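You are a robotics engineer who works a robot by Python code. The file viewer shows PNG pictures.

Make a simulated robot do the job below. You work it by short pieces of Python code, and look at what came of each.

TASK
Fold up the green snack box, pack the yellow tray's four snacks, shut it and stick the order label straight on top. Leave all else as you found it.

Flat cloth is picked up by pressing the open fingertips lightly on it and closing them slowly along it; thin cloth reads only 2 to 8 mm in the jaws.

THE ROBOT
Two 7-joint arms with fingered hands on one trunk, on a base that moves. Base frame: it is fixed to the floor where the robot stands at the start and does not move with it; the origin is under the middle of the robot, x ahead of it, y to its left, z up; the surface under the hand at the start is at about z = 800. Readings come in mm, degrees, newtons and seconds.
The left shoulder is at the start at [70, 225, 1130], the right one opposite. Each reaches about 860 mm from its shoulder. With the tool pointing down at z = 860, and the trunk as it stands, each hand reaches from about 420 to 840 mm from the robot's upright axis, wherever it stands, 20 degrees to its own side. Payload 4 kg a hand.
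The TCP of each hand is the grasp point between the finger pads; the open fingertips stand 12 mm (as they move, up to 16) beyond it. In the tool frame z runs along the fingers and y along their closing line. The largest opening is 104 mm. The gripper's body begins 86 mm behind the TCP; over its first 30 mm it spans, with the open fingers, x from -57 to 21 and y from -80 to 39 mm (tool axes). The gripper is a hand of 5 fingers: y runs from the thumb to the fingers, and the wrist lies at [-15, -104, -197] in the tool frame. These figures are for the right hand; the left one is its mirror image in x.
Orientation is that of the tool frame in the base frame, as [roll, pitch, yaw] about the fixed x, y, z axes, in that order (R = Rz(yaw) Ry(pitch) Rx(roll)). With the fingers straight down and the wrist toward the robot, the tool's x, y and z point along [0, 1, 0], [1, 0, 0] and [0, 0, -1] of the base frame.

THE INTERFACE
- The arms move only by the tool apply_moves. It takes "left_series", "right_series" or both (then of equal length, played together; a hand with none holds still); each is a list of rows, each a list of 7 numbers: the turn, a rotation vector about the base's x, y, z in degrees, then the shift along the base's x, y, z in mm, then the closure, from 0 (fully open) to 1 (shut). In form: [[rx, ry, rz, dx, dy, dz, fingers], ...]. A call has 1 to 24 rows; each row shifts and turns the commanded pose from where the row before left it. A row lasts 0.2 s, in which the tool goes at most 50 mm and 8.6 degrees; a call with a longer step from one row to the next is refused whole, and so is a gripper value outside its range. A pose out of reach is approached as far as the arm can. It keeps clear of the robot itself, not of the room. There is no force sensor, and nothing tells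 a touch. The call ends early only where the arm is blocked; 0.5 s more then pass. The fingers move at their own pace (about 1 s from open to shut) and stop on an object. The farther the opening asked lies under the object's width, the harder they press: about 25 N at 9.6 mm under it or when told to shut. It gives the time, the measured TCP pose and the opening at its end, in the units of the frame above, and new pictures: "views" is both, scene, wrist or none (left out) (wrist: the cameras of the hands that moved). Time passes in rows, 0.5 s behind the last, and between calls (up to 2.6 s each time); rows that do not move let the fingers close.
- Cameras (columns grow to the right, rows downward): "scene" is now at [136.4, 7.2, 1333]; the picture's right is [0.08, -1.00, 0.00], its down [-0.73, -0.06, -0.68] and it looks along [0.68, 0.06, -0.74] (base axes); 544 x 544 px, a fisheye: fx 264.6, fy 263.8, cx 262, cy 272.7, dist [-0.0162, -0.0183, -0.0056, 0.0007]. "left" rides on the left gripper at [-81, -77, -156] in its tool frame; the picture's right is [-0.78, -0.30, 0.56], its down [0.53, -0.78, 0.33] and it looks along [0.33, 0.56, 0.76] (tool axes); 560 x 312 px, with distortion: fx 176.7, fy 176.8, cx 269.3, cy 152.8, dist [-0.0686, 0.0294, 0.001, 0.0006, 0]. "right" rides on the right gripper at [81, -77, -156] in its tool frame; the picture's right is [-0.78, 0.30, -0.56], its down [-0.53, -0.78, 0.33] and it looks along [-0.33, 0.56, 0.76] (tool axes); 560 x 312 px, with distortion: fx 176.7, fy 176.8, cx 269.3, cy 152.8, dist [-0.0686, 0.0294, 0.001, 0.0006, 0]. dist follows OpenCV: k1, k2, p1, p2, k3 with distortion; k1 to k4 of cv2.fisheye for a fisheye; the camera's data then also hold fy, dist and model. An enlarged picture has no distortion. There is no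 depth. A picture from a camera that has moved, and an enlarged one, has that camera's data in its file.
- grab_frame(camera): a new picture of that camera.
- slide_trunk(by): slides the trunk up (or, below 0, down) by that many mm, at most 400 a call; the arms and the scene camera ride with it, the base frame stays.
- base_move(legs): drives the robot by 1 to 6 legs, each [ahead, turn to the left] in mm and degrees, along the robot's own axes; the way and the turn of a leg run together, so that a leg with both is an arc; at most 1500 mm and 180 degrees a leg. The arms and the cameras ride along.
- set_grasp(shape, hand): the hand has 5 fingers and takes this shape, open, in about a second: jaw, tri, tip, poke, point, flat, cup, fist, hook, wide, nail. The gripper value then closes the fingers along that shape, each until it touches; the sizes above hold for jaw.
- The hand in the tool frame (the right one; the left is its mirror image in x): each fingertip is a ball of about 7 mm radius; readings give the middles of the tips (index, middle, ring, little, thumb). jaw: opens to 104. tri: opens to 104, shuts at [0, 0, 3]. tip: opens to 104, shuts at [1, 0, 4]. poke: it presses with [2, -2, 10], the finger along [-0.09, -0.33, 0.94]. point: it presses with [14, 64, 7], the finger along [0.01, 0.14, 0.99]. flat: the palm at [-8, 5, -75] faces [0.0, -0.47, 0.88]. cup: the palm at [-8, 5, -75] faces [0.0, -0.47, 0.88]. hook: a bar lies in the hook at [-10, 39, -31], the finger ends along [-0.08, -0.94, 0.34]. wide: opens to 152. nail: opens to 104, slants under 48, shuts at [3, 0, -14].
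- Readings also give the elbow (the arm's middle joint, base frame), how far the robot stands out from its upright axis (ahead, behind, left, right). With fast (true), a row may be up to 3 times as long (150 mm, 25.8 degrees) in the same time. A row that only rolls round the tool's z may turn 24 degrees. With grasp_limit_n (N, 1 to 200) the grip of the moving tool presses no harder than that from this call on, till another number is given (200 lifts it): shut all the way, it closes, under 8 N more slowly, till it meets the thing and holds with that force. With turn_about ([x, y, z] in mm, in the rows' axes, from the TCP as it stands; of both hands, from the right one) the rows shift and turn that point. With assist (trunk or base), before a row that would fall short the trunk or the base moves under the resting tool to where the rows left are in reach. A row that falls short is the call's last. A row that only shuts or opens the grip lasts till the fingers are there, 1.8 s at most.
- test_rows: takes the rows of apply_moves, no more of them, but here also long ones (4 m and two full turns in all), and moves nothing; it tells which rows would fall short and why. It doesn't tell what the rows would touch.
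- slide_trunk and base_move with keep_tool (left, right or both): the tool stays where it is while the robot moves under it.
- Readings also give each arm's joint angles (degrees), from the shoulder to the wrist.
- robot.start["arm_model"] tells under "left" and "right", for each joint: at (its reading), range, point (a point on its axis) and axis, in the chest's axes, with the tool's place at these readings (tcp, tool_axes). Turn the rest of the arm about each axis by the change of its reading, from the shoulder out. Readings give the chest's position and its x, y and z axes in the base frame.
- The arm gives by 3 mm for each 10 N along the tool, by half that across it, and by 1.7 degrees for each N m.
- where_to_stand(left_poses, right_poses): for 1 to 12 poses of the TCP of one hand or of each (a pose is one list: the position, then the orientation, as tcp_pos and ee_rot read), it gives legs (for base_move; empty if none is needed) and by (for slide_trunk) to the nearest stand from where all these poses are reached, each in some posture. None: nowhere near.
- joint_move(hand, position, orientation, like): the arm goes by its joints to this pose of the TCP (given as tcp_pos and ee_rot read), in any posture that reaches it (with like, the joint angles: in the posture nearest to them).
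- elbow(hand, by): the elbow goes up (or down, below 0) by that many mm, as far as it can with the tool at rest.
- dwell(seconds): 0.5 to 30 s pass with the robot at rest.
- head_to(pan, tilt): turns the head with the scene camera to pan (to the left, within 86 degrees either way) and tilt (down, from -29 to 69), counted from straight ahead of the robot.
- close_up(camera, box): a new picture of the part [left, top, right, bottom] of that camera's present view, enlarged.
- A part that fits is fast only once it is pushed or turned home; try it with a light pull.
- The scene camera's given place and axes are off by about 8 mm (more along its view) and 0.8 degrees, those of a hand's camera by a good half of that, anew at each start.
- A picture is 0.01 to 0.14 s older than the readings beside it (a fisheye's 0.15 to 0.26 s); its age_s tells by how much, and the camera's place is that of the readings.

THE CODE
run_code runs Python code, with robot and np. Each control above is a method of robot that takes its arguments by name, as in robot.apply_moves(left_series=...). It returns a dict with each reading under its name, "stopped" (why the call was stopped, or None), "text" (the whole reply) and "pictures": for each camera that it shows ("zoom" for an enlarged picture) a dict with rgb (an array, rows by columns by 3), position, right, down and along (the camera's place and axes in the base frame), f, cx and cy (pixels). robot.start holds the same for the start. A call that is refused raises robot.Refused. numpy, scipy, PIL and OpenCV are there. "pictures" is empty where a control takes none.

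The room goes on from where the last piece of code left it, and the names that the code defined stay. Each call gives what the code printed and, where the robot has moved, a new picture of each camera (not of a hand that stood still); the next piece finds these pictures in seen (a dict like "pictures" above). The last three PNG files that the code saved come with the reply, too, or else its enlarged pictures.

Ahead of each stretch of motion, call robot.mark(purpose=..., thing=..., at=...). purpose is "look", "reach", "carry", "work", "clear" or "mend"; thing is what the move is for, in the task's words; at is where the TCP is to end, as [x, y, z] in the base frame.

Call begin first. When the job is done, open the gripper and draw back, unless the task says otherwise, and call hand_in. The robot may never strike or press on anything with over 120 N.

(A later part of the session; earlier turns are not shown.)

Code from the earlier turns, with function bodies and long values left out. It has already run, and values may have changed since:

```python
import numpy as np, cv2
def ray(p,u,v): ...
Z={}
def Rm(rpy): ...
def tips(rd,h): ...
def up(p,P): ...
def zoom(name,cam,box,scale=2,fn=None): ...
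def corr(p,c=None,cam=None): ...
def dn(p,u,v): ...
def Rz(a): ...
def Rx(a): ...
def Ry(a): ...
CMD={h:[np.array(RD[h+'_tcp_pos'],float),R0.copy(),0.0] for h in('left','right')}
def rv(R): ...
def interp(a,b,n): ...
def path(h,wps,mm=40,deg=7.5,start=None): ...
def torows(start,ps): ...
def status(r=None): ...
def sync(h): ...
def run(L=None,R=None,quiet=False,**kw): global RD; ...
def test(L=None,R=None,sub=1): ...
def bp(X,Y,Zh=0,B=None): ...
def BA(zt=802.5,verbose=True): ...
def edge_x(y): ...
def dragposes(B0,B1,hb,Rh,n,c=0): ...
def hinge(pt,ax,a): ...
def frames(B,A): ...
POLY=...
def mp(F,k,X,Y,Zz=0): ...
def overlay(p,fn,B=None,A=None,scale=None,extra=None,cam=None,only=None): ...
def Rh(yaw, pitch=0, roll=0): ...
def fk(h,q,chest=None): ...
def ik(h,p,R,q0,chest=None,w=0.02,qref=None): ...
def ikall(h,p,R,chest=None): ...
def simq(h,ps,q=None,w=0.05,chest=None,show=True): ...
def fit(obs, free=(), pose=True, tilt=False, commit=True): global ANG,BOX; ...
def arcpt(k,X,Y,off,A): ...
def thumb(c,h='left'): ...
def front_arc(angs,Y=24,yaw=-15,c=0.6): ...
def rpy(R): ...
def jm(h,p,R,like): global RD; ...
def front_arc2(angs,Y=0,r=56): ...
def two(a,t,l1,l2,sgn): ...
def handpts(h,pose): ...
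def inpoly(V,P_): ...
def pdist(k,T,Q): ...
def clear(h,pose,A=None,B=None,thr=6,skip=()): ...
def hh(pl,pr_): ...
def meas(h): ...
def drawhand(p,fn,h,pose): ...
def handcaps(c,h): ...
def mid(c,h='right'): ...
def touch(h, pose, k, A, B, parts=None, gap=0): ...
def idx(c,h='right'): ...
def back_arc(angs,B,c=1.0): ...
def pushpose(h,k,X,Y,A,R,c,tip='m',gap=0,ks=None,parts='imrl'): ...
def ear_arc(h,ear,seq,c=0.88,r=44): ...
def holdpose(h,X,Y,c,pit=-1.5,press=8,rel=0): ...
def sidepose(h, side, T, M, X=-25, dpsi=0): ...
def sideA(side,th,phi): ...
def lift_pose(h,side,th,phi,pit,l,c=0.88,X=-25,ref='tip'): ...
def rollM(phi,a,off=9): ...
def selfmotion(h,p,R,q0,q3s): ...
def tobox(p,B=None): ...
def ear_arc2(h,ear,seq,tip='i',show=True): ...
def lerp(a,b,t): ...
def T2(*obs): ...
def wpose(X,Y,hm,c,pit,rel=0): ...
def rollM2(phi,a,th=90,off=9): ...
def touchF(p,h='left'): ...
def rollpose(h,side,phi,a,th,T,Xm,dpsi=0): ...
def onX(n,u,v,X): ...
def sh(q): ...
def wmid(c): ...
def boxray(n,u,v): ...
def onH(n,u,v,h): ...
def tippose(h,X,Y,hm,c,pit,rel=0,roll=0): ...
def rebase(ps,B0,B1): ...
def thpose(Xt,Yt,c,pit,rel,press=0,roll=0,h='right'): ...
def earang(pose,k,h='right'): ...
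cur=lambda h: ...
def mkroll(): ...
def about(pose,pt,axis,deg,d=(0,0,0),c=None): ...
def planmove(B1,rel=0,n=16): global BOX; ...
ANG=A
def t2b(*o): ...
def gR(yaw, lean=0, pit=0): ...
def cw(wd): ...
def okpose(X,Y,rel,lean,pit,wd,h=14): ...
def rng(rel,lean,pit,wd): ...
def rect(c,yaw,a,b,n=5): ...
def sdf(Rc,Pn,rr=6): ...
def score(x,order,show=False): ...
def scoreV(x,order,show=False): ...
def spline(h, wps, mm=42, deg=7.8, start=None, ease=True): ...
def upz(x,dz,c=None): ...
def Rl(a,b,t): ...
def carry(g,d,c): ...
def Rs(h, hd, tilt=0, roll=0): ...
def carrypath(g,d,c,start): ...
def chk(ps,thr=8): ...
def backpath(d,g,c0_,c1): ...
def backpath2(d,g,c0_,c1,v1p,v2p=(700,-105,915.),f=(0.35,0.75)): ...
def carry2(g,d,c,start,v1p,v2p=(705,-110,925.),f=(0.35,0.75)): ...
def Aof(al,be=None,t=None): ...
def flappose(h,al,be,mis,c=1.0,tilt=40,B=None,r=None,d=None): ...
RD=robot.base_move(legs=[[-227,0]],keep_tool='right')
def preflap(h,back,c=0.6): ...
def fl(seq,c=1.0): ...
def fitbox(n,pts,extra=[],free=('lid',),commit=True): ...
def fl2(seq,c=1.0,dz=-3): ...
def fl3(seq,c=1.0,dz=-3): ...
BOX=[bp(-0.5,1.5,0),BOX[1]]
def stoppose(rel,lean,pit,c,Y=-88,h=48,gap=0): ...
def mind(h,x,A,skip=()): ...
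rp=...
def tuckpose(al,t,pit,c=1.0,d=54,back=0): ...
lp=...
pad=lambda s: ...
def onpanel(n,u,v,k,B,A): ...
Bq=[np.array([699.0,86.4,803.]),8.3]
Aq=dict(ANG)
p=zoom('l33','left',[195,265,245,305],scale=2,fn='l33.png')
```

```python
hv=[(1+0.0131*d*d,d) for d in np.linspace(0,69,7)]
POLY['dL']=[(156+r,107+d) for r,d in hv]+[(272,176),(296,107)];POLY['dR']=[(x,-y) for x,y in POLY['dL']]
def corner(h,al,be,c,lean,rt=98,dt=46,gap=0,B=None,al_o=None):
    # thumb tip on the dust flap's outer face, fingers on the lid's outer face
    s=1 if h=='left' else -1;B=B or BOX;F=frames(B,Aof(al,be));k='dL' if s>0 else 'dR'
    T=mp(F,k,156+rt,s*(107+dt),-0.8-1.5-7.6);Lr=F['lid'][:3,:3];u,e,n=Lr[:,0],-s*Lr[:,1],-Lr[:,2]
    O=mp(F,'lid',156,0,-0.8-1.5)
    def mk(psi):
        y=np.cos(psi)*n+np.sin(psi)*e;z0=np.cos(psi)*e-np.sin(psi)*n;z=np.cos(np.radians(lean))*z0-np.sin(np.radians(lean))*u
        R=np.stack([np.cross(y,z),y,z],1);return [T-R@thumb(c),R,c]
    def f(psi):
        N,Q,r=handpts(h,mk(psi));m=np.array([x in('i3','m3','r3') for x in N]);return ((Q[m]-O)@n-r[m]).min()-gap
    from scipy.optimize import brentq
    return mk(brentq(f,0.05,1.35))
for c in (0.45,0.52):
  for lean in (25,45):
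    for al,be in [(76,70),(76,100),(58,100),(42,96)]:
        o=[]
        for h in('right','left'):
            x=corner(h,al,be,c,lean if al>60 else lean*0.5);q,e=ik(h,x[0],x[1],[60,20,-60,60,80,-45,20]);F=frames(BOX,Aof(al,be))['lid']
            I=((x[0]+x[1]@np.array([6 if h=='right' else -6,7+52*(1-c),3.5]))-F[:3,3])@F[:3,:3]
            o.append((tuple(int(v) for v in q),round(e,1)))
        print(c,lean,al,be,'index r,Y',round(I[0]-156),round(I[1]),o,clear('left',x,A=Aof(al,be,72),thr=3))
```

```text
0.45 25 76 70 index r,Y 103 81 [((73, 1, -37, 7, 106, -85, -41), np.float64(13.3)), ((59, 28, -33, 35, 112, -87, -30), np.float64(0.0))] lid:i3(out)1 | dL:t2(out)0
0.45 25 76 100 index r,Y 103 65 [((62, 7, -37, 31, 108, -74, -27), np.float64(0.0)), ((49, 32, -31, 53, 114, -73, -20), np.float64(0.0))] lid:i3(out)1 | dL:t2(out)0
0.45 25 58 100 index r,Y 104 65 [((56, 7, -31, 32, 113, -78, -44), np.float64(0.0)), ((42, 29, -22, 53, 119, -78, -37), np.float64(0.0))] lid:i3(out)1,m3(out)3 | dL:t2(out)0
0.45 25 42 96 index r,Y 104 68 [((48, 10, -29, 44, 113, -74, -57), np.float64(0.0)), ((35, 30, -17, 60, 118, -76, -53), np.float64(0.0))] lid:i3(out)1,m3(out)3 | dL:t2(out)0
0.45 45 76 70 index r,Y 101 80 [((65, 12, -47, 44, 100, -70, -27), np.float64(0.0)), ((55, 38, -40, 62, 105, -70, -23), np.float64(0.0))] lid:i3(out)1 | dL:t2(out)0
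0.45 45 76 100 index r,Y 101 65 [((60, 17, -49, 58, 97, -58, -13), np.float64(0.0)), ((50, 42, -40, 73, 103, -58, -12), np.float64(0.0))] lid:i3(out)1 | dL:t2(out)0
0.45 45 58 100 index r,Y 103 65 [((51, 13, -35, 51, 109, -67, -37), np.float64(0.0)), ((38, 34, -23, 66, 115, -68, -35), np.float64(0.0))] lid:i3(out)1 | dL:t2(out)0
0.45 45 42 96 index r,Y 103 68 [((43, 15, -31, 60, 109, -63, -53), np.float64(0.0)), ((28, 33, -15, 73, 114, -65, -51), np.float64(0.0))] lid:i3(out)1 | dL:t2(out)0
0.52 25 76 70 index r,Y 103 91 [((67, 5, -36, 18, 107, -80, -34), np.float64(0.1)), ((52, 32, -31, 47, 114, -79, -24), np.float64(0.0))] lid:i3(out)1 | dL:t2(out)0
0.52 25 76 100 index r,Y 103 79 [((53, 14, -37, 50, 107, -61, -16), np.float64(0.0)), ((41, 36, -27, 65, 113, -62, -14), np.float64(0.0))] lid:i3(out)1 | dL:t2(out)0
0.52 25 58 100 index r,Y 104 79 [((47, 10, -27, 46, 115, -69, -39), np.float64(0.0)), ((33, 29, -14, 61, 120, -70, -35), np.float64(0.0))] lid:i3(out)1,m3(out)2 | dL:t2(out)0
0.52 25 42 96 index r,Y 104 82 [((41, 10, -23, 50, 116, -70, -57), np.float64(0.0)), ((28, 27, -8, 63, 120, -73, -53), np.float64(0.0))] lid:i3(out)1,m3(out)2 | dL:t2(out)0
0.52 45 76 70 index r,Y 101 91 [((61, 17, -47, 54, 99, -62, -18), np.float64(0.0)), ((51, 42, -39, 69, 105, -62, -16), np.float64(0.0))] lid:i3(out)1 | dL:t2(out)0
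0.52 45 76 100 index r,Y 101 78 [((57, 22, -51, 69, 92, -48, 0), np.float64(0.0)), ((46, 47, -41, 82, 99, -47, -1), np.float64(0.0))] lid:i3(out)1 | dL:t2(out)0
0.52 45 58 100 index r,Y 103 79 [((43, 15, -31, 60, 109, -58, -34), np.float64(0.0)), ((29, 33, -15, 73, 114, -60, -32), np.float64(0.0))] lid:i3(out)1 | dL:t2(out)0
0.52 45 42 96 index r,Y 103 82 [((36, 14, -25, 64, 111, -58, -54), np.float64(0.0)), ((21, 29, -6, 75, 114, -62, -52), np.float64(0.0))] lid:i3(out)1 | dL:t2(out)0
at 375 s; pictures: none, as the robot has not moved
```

```python
AL=76.2;TY=-68
ANG.update(Aof(AL));ANG['dL']=70.7;ANG['dR']=74.6
RC=corner('right',AL,68,0.48,38,gap=0.5)
ra=[RC[0]-RC[1][:,2]*38+Rz(BOX[1])@[4,0,0],RC[1],0.48]
cr=CMD['right']
rp=spline('right',[[cr[0]+Rz(BOX[1])@[2,-34,45],Rl(cr[1],RC[1],0.45),0.38],ra],mm=30,deg=8)
rp+=path('right',[tuple(RC)+(14,)],start=rp[-1])
PIT0=30
PT=tuckpose(AL,0,PIT0,0.6,back=42);cl=CMD['left']
lp=spline('left',[[cl[0]+[45,-3,38],Rl(cl[1],PT[1],0.5),0.6],PT,tuckpose(AL,0,PIT0,0.6,back=14)],mm=26,deg=7)
lp+=[tuckpose(AL,0,PIT0,0.6)]
print(len(lp),len(rp))
for i in range(max(len(lp),len(rp))):
    a=lp[min(i,len(lp)-1)];b=rp[min(i,len(rp)-1)]
    print(i,hh(a,b),'|',clear('left',a,thr=6),'|',clear('right',b,thr=6))
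ql=simq('left',lp+[tuckpose(AL,t,p_) for t,p_ in[(30,45),(65,67),(100,88)]],show=False);print([(x.round(),fk('left',x)[2][3].round()) for x in ql[-4:]])
qr=simq('right',rp,show=False);print(qr[-1].round(),fk('right',qr[-1])[2][3].round())
print([hh(tuckpose(AL,t,p_),RC) for t,p_ in[(30,45),(65,67),(100,88)]])
```

```text
7 8
0 i3-cam 118 |  | 
1 i3-cam 139 |  | 
2 i3-cam 146 |  | 
3 i3-i1 137 |  | 
4 i3-i1 98 |  | 
5 i3-i1 79 |  | 
6 i3-i1 68 |  | 
7 i3-i1 67 |  | lid:i3(out)1 | dR:t2(out)6
[(array([ 56.,  25., -53., 109.,  10., -72.,  71.]), array([ 408.,  351., 1047.])), (array([ 46.,  27., -57., 116., -14., -65.,  77.]), array([ 373.,  363., 1009.])), (array([ 38.,  30., -66., 111., -57., -56.,  99.]), array([336., 373., 980.])), (array([ 41.,  27., -79.,  92., -91., -66., 126.]), array([348., 360., 982.]))]
[ 68.  12. -50.  36. 110. -72. -30.] [ 456. -276. 1096.]
['m3-i2 82', 't2-i3 78', 't2-i3 60']
at 375 s; pictures: none, as the robot has not moved
```

```python
robot.mark(purpose='reach',thing='tuck flap of the lid',at=[float(v) for v in lp[-1][0]])
run(L=lp,R=rp)
p=zoom('s35','scene',[170,170,330,330],scale=2);overlay(p,'s35.png')
p=zoom('l35','left',[200,100,420,300],scale=2);overlay(p,'l35.png')
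p=zoom('r35','right',[100,40,360,280],scale=2);overlay(p,'r35.png')
F=frames(BOX,ANG)
print(((tips(RD,'left')-F['tuck'][:3,3])@F['tuck'][:3,:3]).round(),((tips(RD,'right')-F['lid'][:3,3])@F['lid'][:3,:3]).round())
```

```text
left tcp [ 717.2   31.9 1081.3] err [-1.2 -0.   1.1] rot err [-0.3  0.1  0. ] w 43.0 elbow [408.4, 355.4, 1050.0] q [56.2, 25.7, -53.6, 109.6, 10.3, -71.2, 71.6]
right tcp [735.9 -12.6 975.3] err [-1.2 -0.5  0.9] rot err [-0.2 -0.2  0.2] w 54.3 elbow [455.2, -274.1, 1098.9] q [68.0, 11.9, -51.3, 36.1, 110.7, -71.7, -30.2]
[[369. -74. -25.]
 [363. -58. -28.]
 [360. -40. -29.]
 [367. -24. -29.]
 [353. -68.  28.]] [[ 258.  -86.   -9.]
 [ 245.  -94.  -15.]
 [ 235. -103.  -25.]
 [ 231. -117.  -38.]
 [ 254. -134.   41.]]
at 378 s; pictures: scene, right, left, s35.png, l35.png, r35.png
```

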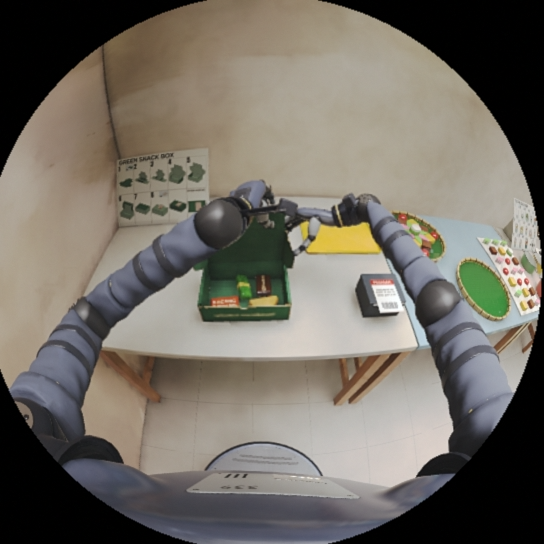

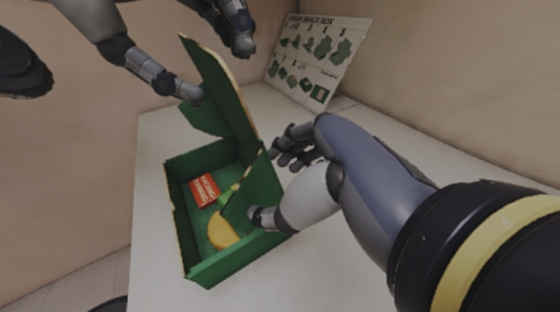

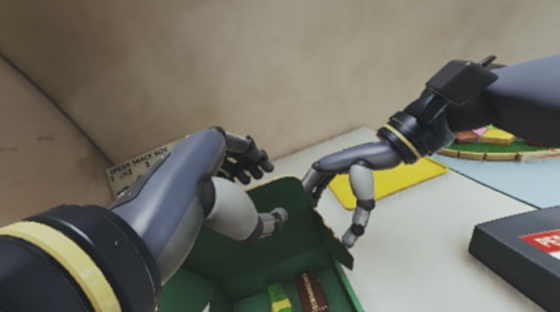

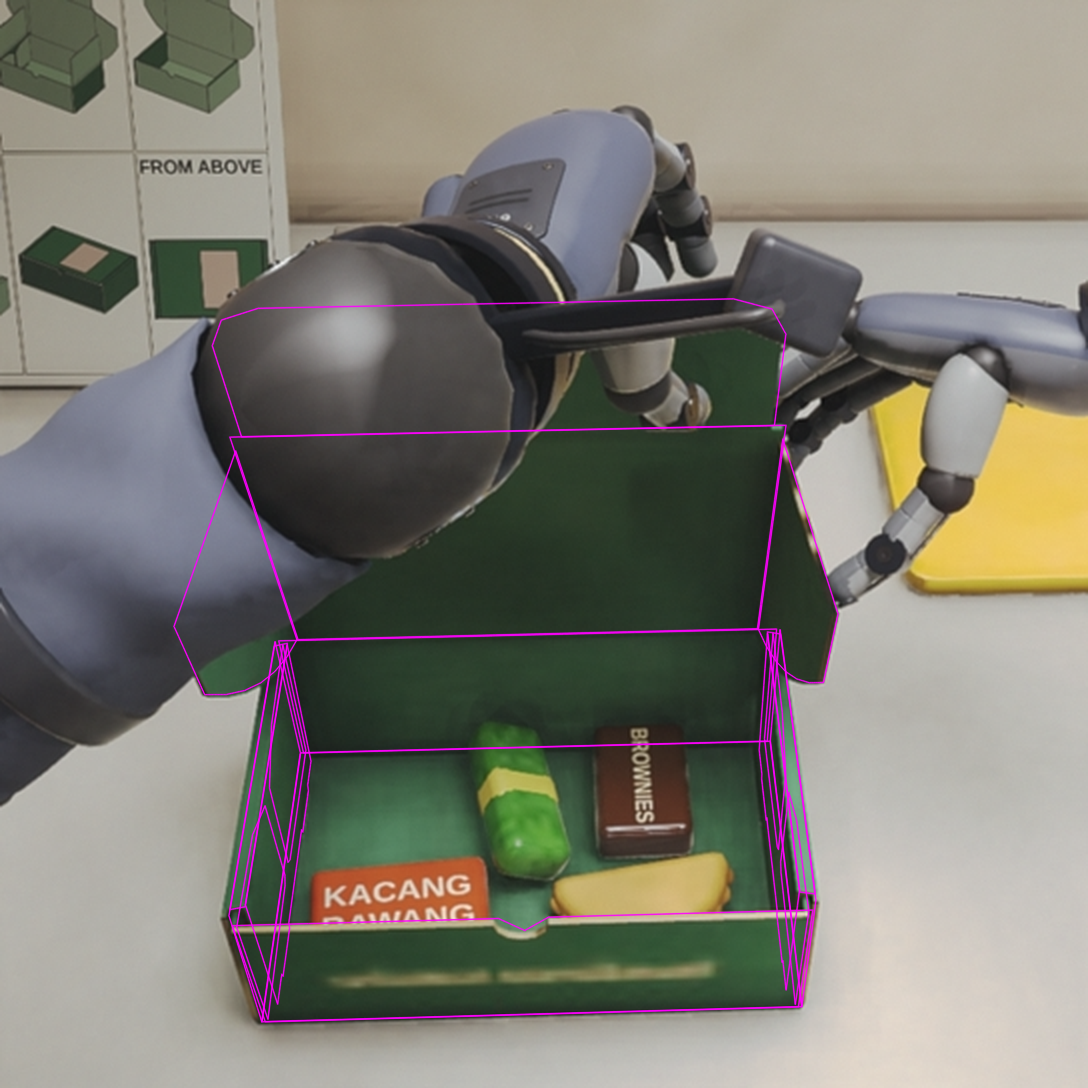

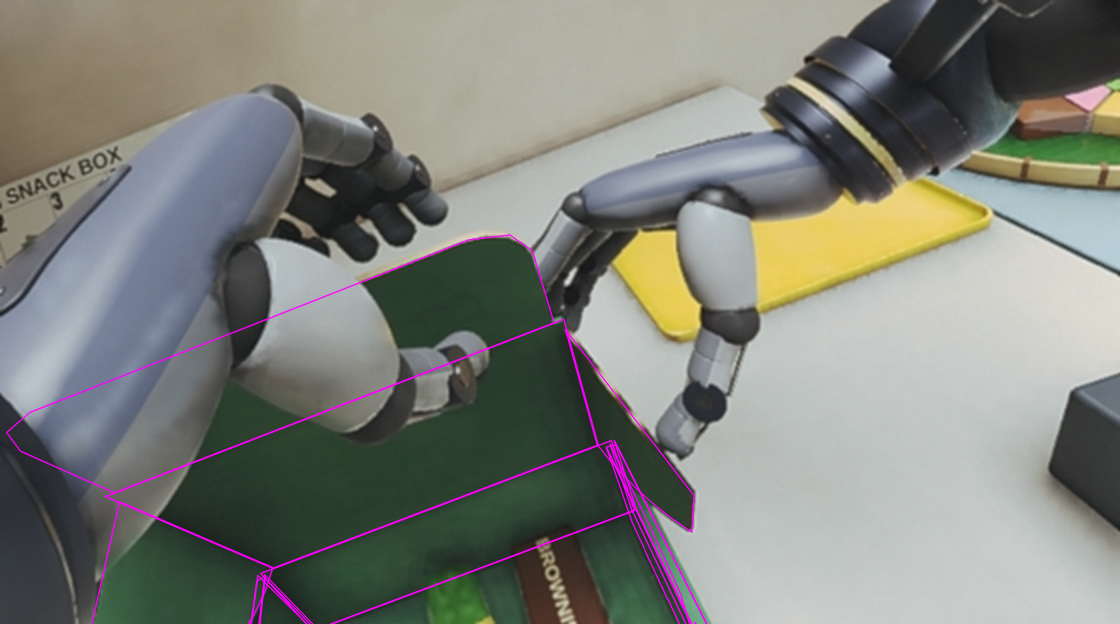

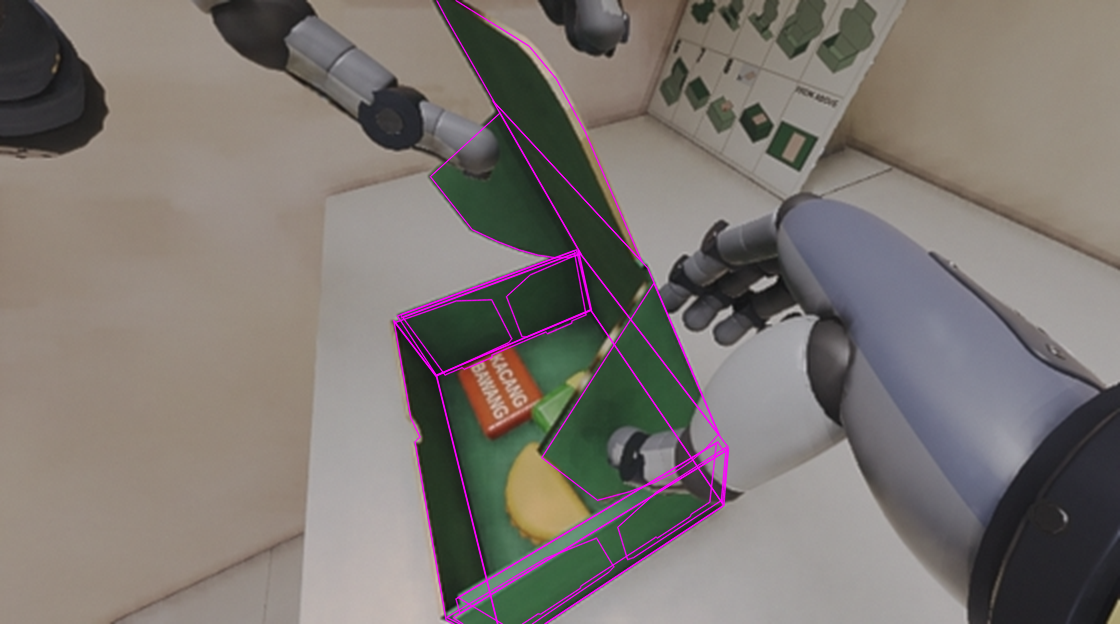

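```python
print(BOX,ANG)
print(CMD)
status()
```

```text
[array([681.16114429,  95.06948635, 803.        ]), np.float64(6.365860764962805)] {'F': np.float64(87.26855535364693), 'B': np.float64(89.35036436346697), 'eFL': 90, 'eFR': 90, 'eBL': 90, 'eBR': 90, 'SL': 90, 'SR': 90, 'TL': 76, 'TR': 76, 'IL': 104, 'IR': 104, 'lid': np.float64(14.449635636533031), 'dL': 70.7, 'dR': 74.6, 'tuck': 0}
{'left': [array([ 718.35885887,   31.92835099, 1080.24939911]), array([[ 0.08334525,  0.86068563,  0.50226867],
       [ 0.94223457,  0.09602211, -0.32089525],
       [-0.32441883,  0.5       , -0.80296477]]), 0.6], 'right': [array([737.14477096, -12.12755507, 974.38440031]), array([[-0.62239036,  0.66576319, -0.41156969],
       [ 0.4038077 ,  0.72357004,  0.55980867],
       [ 0.6704995 ,  0.18222451, -0.71918332]]), np.float64(0.48)]}
left tcp [ 717.2   31.9 1081.3] err [-1.2 -0.   1.1] rot err [-0.3  0.1  0. ] w 43.0 elbow [408.4, 355.4, 1050.0] q [56.2, 25.7, -53.6, 109.6, 10.3, -71.2, 71.6]
right tcp [735.9 -12.6 975.3] err [-1.2 -0.5  0.9] rot err [-0.2 -0.2  0.2] w 54.3 elbow [455.2, -274.1, 1098.9] q [68.0, 11.9, -51.3, 36.1, 110.7, -71.7, -30.2]
at 378 s; pictures: none, as the robot has not moved
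```

```python
print(POLY.keys())
p=zoom('s0','scene',[170,130,390,350],2,'/tmp/a.png')
```

```text
dict_keys(['base', 'F', 'B', 'lid', 'tuck', 'eBL', 'eFL', 'SL', 'TL', 'IL', 'dL', 'eBR', 'eFR', 'SR', 'TR', 'IR', 'dR'])
at 378 s; pictures: a.png
```

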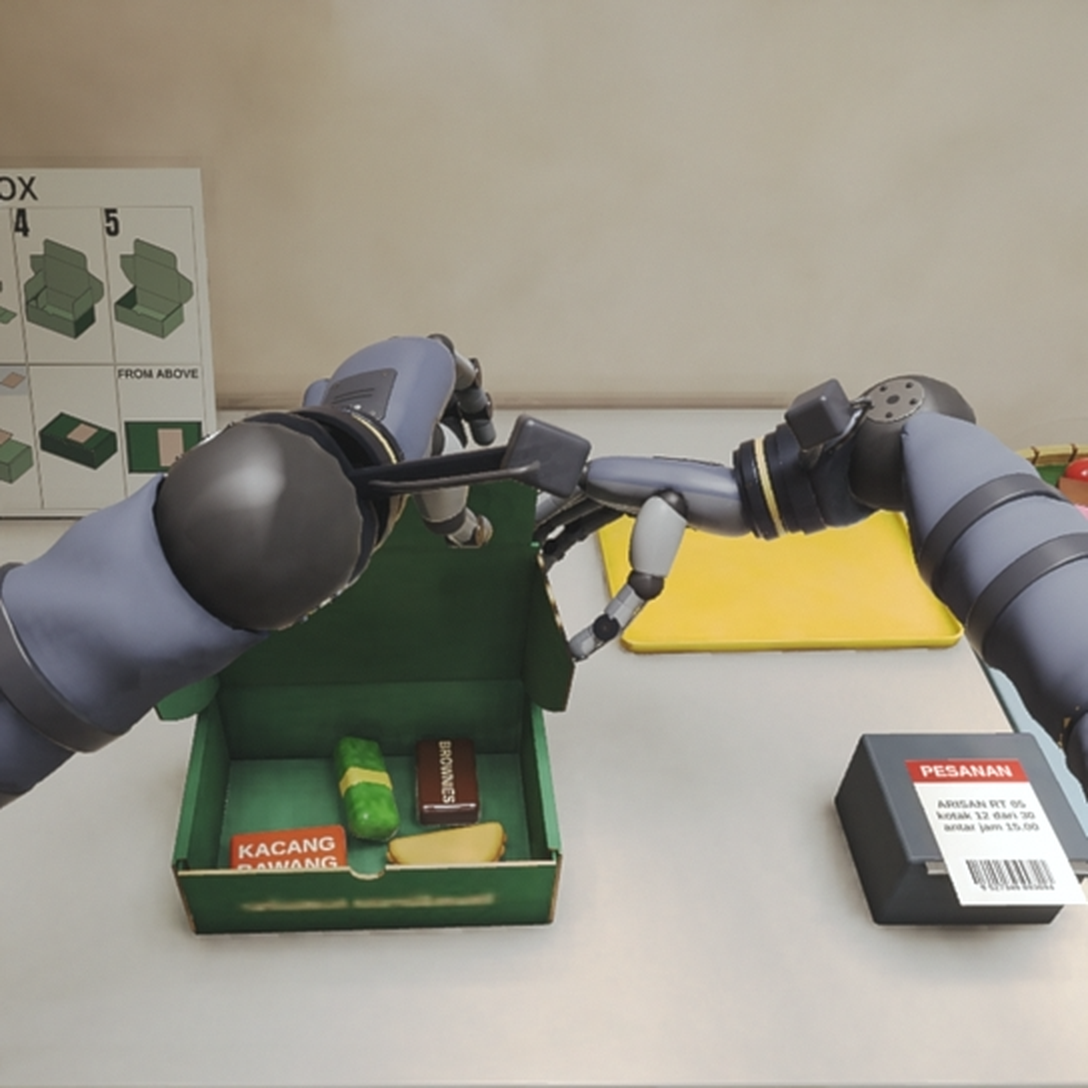

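```python
p=zoom('l0','left',[120,20,480,312],2);overlay(p,'/tmp/a.png')
p=zoom('r0','right',[80,0,440,312],2);overlay(p,'/tmp/b.png')
print(POLY['lid'],POLY['tuck'],POLY['dL'],POLY['F'])
```

```text
[(156, -107.5), (304.5, -107.5), (304.5, 107.5), (156, 107.5)] [(304.5, -103), (356, -103), (369, -97), (374.5, -83), (374.5, 83), (369, 97), (356, 103), (304.5, 103)] [(np.float64(157.0), np.float64(107.0)), (np.float64(158.732475), np.float64(118.5)), (np.float64(163.9299), np.float64(130.0)), (np.float64(172.592275), np.float64(141.5)), (np.float64(184.7196), np.float64(153.0)), (np.float64(200.311875), np.float64(164.5)), (np.float64(219.3691), np.float64(176.0)), (272, 176), (296, 107)] [(-78, -116), (-154.3, -116), (-154.3, -10), (-145, 0), (-154.3, 10), (-154.3, 116), (-78, 116)]
at 378 s; pictures: a.png, b.png
```

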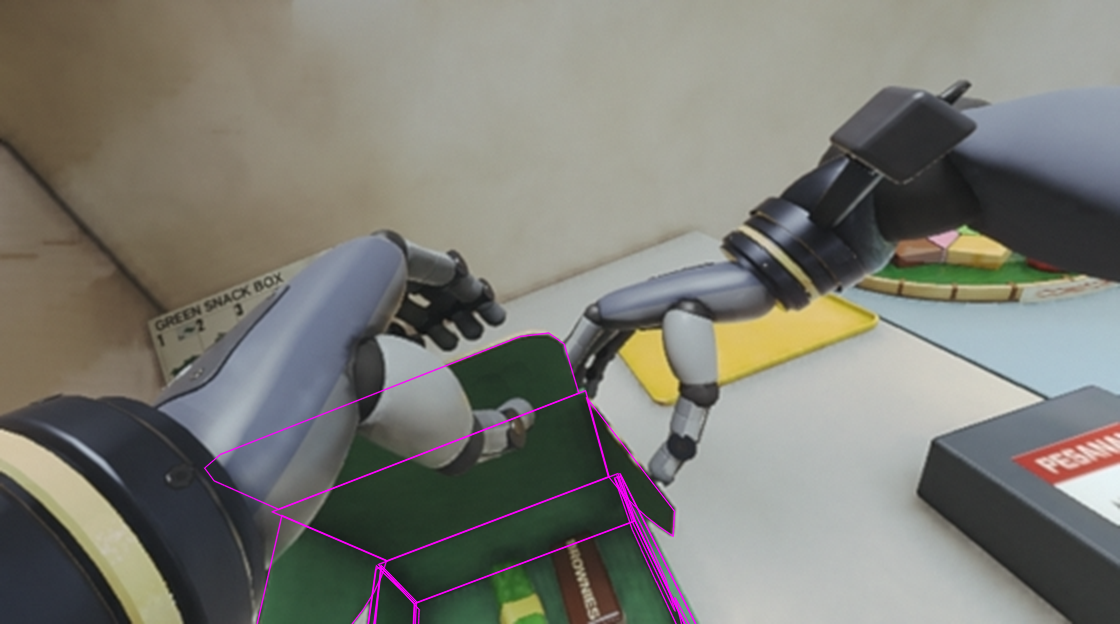

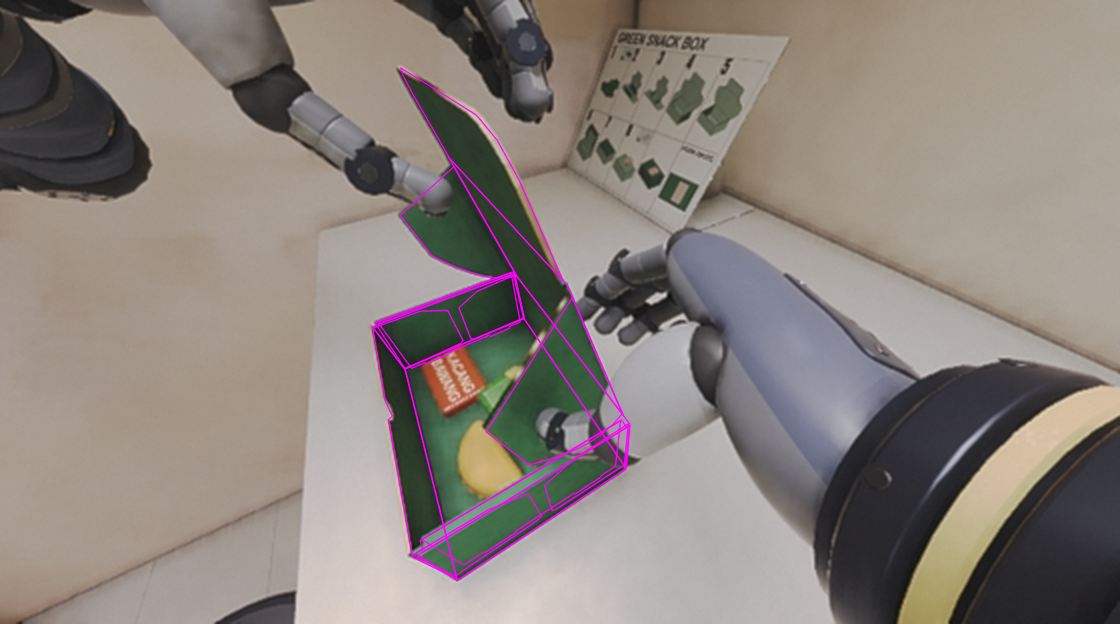

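```python
ts=[0,30,65,100];ps_=[30,45,67,88]
seq=[tuckpose(AL,t,np.interp(t,ts,ps_)) for t in np.linspace(0,100,11)[1:]]
for x in seq[::3]: print(tobox(x[0]).round(),hh(x,CMD['right']))
simq('left',seq[::3]);
robot.mark(purpose='work',thing='green snack box tuck flap',at=[float(v) for v in seq[-1][0]])
x=tuckpose(AL,0,30,1.0)
run(L=[x]+seq[:5])
p=zoom('r0','right',[80,0,440,312],2);overlay(p,'/tmp/b.png',A=Aof(AL,None,50))
```

```text
[ 21. -67. 274.] i3-i1 74
[ -2. -67. 256.] m3-i2 83
[-13. -67. 230.] t2-i3 76
[ -9. -67. 201.] t2-i3 60
0 [ 53.  27. -55. 113.   3. -69.  74.] 0.0 [ 398.  358. 1039.]
1 [ 43.  29. -60. 116. -25. -61.  82.] 0.0 [ 359.  367. 1000.]
2 [ 37.  30. -68. 109. -63. -56. 104.] 0.1 [334. 373. 981.]
3 [ 40.  28. -79.  92. -92. -66. 127.] 0.1 [346. 359. 982.]
left tcp [ 676.8   28.9 1060.5] err [-4.8  1.1  9.2] rot err [ 0.3 -1.  -0.2] w 0.1 elbow [344.3, 366.3, 984.7] q [39.2, 28.7, -60.1, 116.2, -37.3, -57.2, 85.4]
right tcp [733.  -11.9 974.8] err [-4.1  0.2  0.4] rot err [-0.2 -0.3  0.2] w 54.3 elbow [454.5, -277.8, 1097.9] q [67.8, 12.0, -51.3, 36.5, 110.7, -71.6, -30.0]
at 382 s; pictures: scene, left, b.png
```

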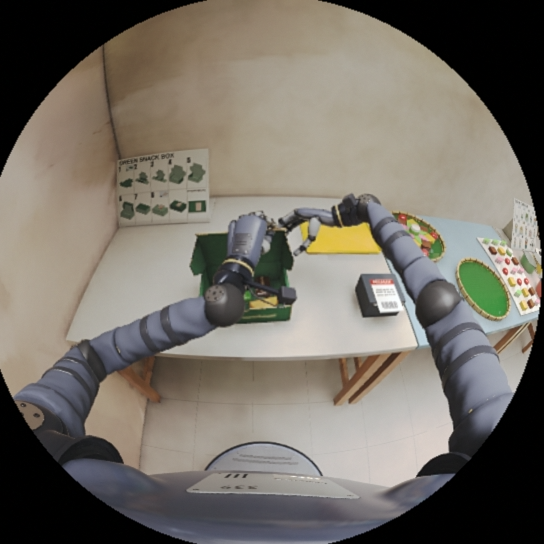

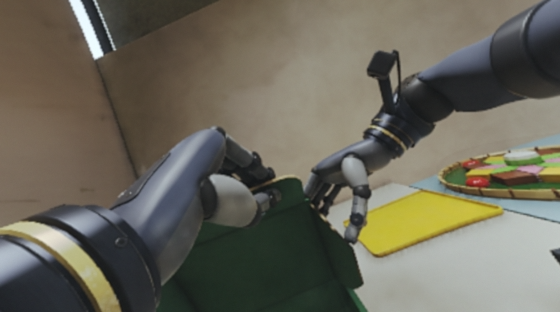

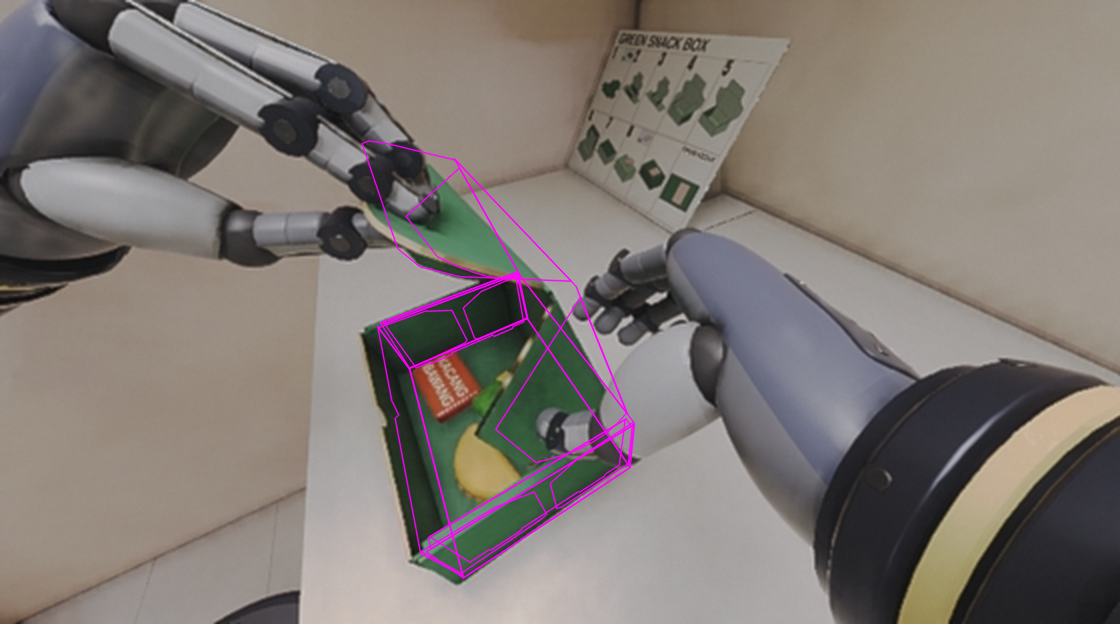

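```python
p=zoom('s0','scene',[170,190,330,350],2);overlay(p,'/tmp/a.png',A=Aof(AL,None,50))
p=zoom('l0','left',[120,100,420,312],2);overlay(p,'/tmp/b.png',A=Aof(AL,None,50))
p=zoom('r0','right',[170,50,320,200],2,'/tmp/c.png')
print(RD['text'])
```

```text
t: 381.8
left_tcp_pos: [676.8, 28.9, 1060.5]
left_ee_rot: [119.6, 11.1, 77.2]
left_grip_width: 0.1
left_shape: jaw
left_fingertips: [[-6.5, 5.6, 3.6], [12.5, 2.5, 3.8], [27.8, 1.9, 1.8], [42.2, 3.3, -11.1], [-1.3, -7.3, 1.5]]
left_joint angles: [39.2, 28.7, -60.1, 116.2, -37.3, -57.2, 85.4]
left_elbow: [344.3, 366.3, 984.7]
right_tcp_pos: [733.0, -11.9, 974.8]
right_ee_rot: [165.8, -41.7, 147.2]
right_grip_width: 54.3
right_shape: jaw
right_fingertips: [[5.8, 34.0, 3.8], [-11.1, 33.6, 3.6], [-26.6, 35.5, 0.0], [-42.2, 36.0, -13.0], [0.0, -34.9, 3.2]]
right_joint angles: [67.8, 12.0, -51.3, 36.5, 110.7, -71.6, -30.0]
right_elbow: [454.5, -277.8, 1097.9]
left joints allow a turn about the tool's z of: [330.0, -80.0]
trunk travel left (down, up): [-705.0, 235.0]
robot x, y, heading: [78.4, 2.1, 0.1]
stands out: [744.0, 270.0, 443.0, 355.0]
chest position: [76.0, 0.7, 1210.2]
chest axes: [[1.0, 0.0015, 0.002], [-0.0015, 1.0, -0.0001], [-0.002, 0.0001, 1.0]]
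head pan, tilt: [4.7, 47.3]
at 382 s; pictures: a.png, b.png, c.png
```

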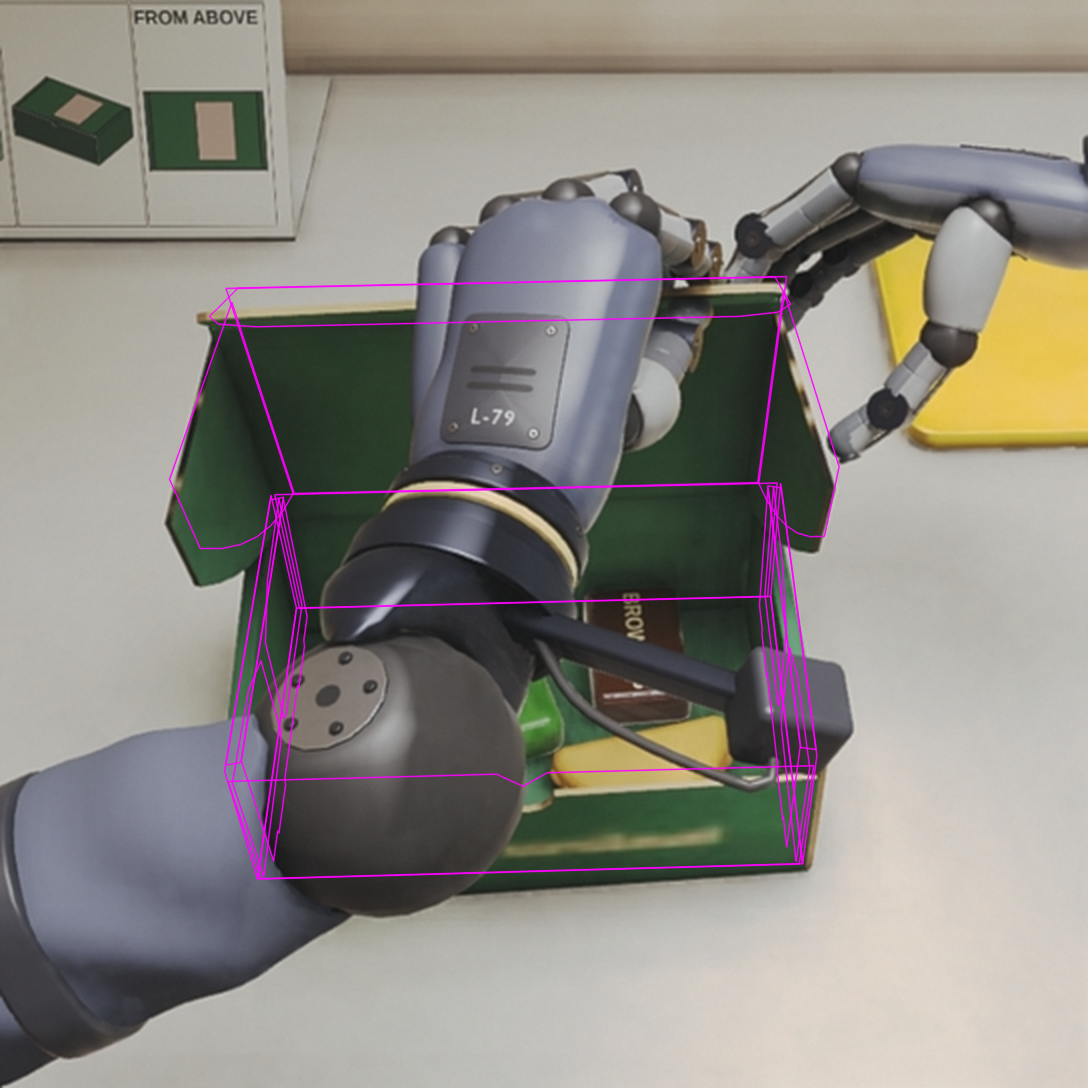

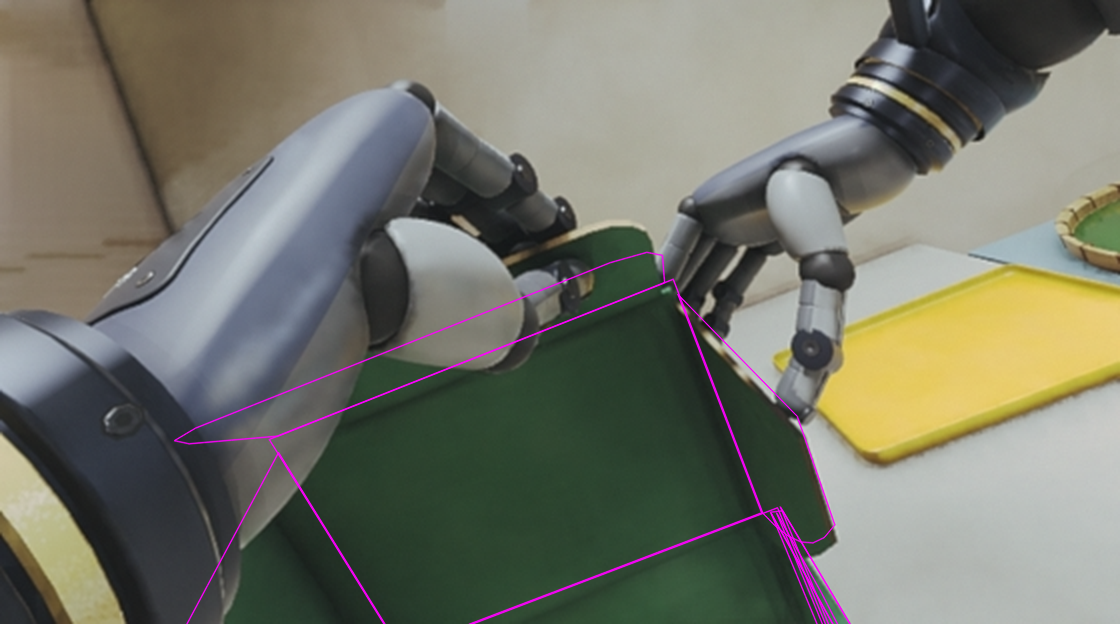

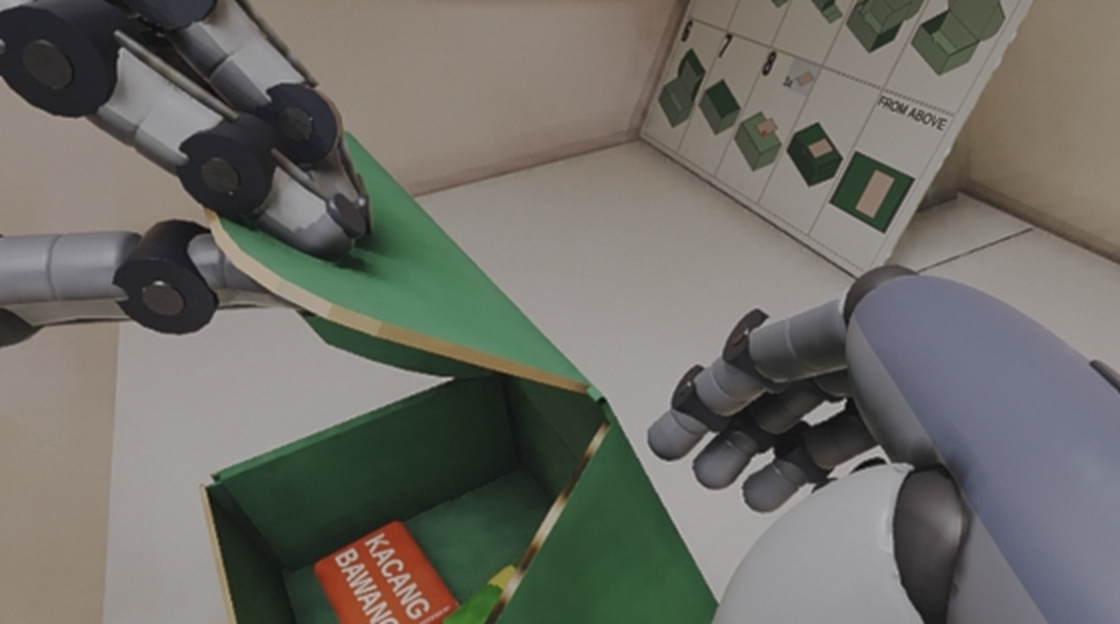

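```python
obs=[('s0',808,868,'base',-78,-116),('s0',822,778,'F',-154.3,-116),('s0',167,523,'dL',272,176),('s0',198,585,'dL',219.4,176),('s0',818,550,'dR',219.4,-176),('s0',535,810,'F',-145,0),
('r0',203,486,'F',-154.3,116),('r0',606,402,'lid',304.5,-107.5),('r0',590,388,'tuck',304.5,-103),('r0',606,424,'dR',296,-107),('r0',235,255,'tuck',374.5,-83),('r0',375,330,'tuck',356,-103),
('l0',668,291,'lid',304.5,-107.5),('l0',835,540,'dR',219.4,-176),('l0',600,224,'tuck',374.5,-83),('l0',648,238,'tuck',356,-103)]
ANG['tuck']=30
B_,A_=fit(obs,free=['lid','tuck','dL','dR'],commit=False)
overlay(Z['s0'],'/tmp/a.png',B_,A_);overlay(Z['l0'],'/tmp/b.png',B_,A_);overlay(Z['r0'],'/tmp/c.png',B_,A_)
F=frames(B_,A_)
for t in tips(RD,'left'): print(((t-F['tuck'][:3,3])@F['tuck'][:3,:3]).round(1))
```

```text
box [670.1  95.2 803. ] [9.5] {'lid': np.float64(16.3), 'tuck': np.float64(35.2), 'dL': np.float64(72.8), 'dR': np.float64(75.8)} res [2.1 1.5 0.8 1.6 0.5 2.2 0.9 1.  1.8 3.2 0.9 0.1 1.7 3.1 3.5 1.5]
[361.2 -74.1  -6.4]
[352.8 -56.8  -5. ]
[348.3 -42.1  -5.5]
[354.2 -23.6  -6.7]
[359.2 -68.1   6.2]
at 382 s; pictures: a.png, b.png, c.png
```

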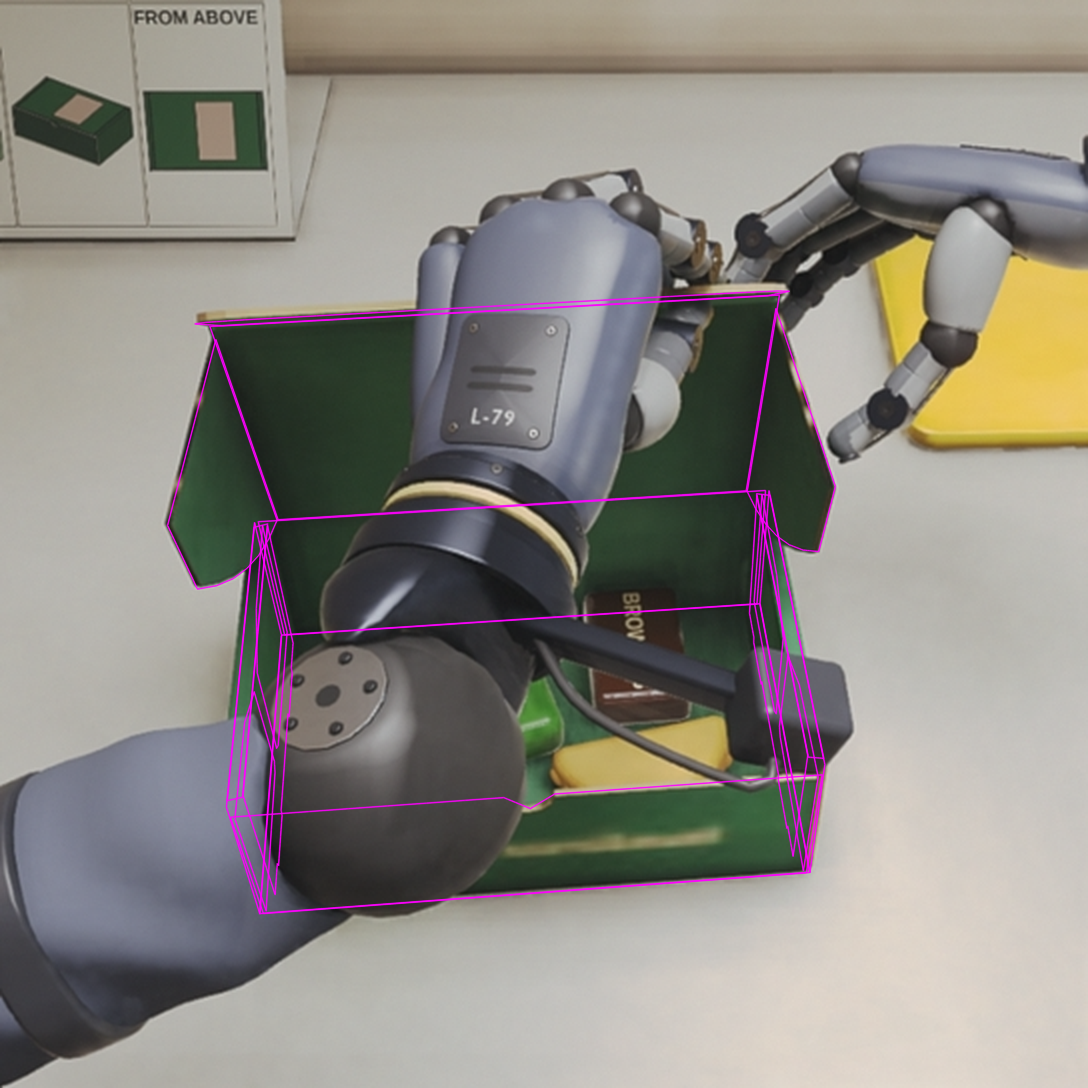

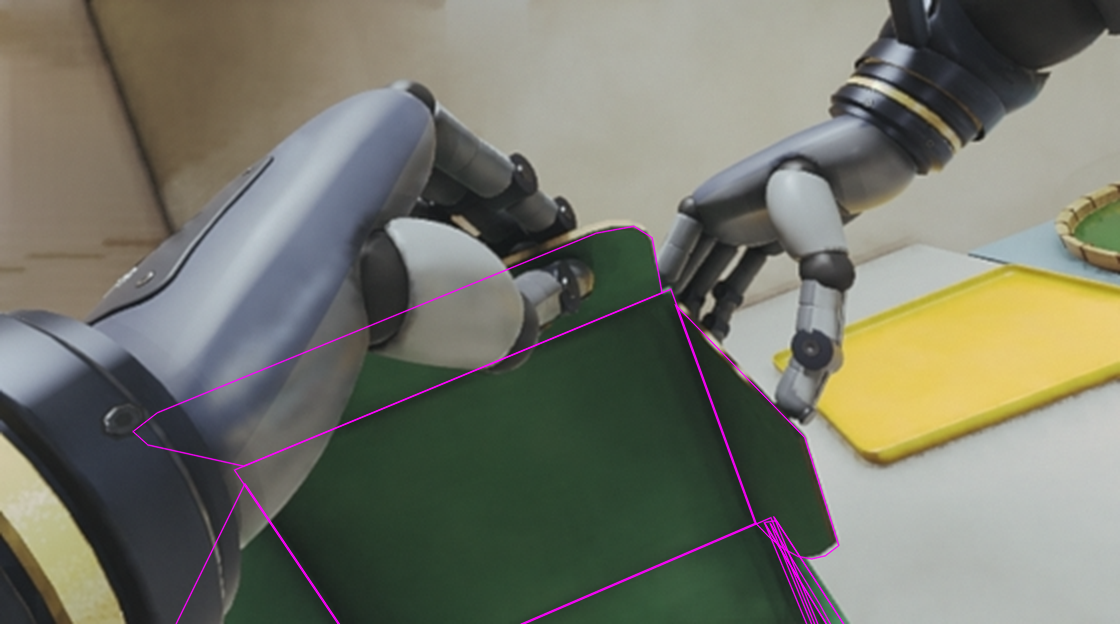

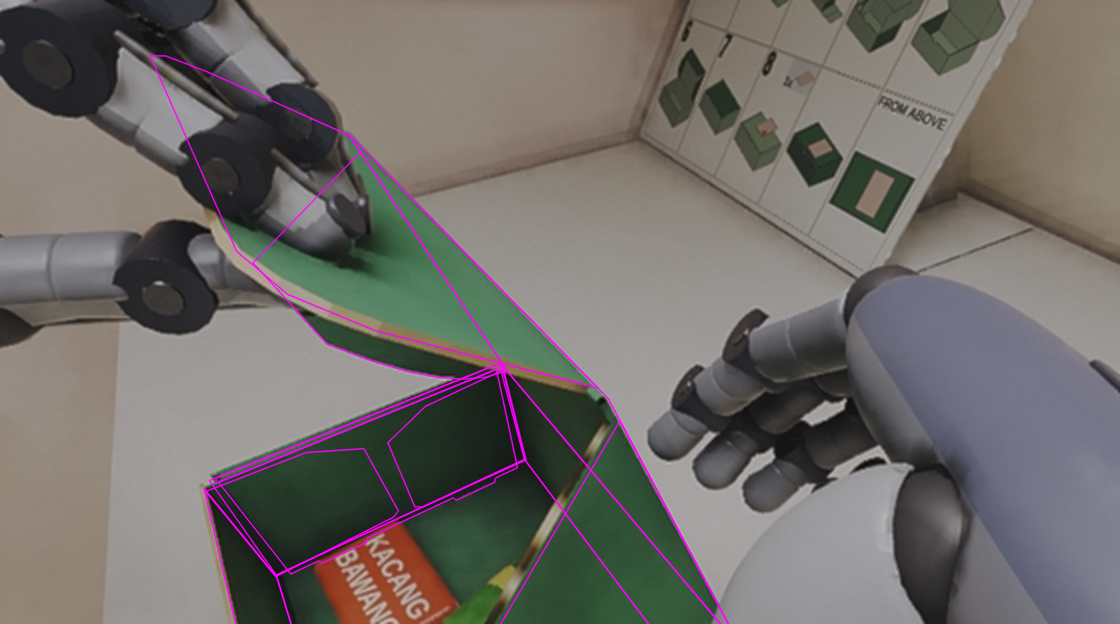

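```python
BOX,ANG=B_,A_
F=frames(BOX,ANG)
pm=np.array(RD['left_tcp_pos']);Rmm=Rm(RD['left_ee_rot'])
g=((pm+Rmm@[0,0,3]-F['tuck'][:3,3])@F['tuck'][:3,:3]);print(g)
RL0=CMD['left'][1].copy();pit0=np.interp(50,ts,ps_)
def tk(al,t,pit,c=1.0,g=g):
    F=frames(BOX,Aof(al,85,t));R=Rz(BOX[1])@Ry(-(pit-pit0))@Rz(-BOX[1])@RL0
    return [mp(F,'tuck',*g)-R@[0,0,3],R,c]
al0=180-ANG['B']-ANG['lid'];print(al0,pit0,tk(al0,35.2,pit0)[0],pm,CMD['left'][0])
W=[(73.5,58,66),(72,72,74),(70,84,82),(68,95,90)]
S=[tk(*w) for w in W]
for w,x in zip(W,S): print(tobox(x[0]).round(),hh(x,CMD['right']),clear('left',x,Aof(w[0],80,w[1]),thr=3))
simq('left',S);
print(clear('right',CMD['right'],thr=15))
```

```text
[358.33142146 -67.74944398  -1.34358507]
74.36235876937126 57.57142857142857 [ 676.8139491    28.89904333 1060.5273457 ] [ 676.8   28.9 1060.5] [ 681.63482781   27.83124645 1051.25915047]
[-17. -67. 237.] t2-t2 88 tuck:t2(in)-2,m3(out)-1,i3(out)-0,r3(out)-0
[-23. -67. 221.] t2-t2 81 tuck:t2(in)-2,m3(out)-2,r3(out)-1,l3(out)-1
[-27. -67. 206.] t2-t2 75 tuck:m3(out)-3,r3(out)-3,t2(in)-3,l3(out)-1
[-28. -67. 192.] t2-t2 71 tuck:r3(out)-4,m3(out)-3,t2(in)-3,l3(out)-2
0 [ 35.  29. -63. 113. -55. -55.  95.] 0.0 [322. 370. 971.]
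1 [ 33.  29. -67. 108. -72. -55. 106.] 0.0 [314. 370. 965.]
2 [ 33.  29. -71. 101. -86. -59. 116.] 0.0 [315. 367. 964.]
3 [ 34.  27. -75.  93. -98. -65. 125.] 0.0 [321. 359. 964.]
lid:i3(out)10 | dR:t2(out)11
at 382 s; pictures: none, as the robot has not moved
```

```python
robot.mark(purpose='work',thing='green snack box tuck flap',at=[float(v) for v in S[-1][0]])
run(L=path('left',S[:3],mm=12,deg=5))
A1=Aof(70,81,84)
p=zoom('s0','scene',[170,190,330,350],2);overlay(p,'/tmp/a.png',A=A1)
p=zoom('r0','right',[150,50,350,300],2);overlay(p,'/tmp/b.png',A=A1)
```

```text
left tcp [ 653.2   25.7 1015.8] err [-1.1  0.6  6.6] rot err [ 0.4 -1.3  0.2] w 0.1 elbow [304.3, 364.7, 953.3] q [30.0, 28.0, -66.7, 102.3, -89.6, -55.7, 115.5]
right tcp [734.7 -12.9 973.9] err [-2.4 -0.8 -0.5] rot err [-0.4 -0.3  0.2] w 54.3 elbow [454.5, -277.8, 1097.9] q [67.8, 12.0, -51.3, 36.5, 110.7, -71.6, -30.1]
at 383 s; pictures: scene, left, a.png, b.png
```

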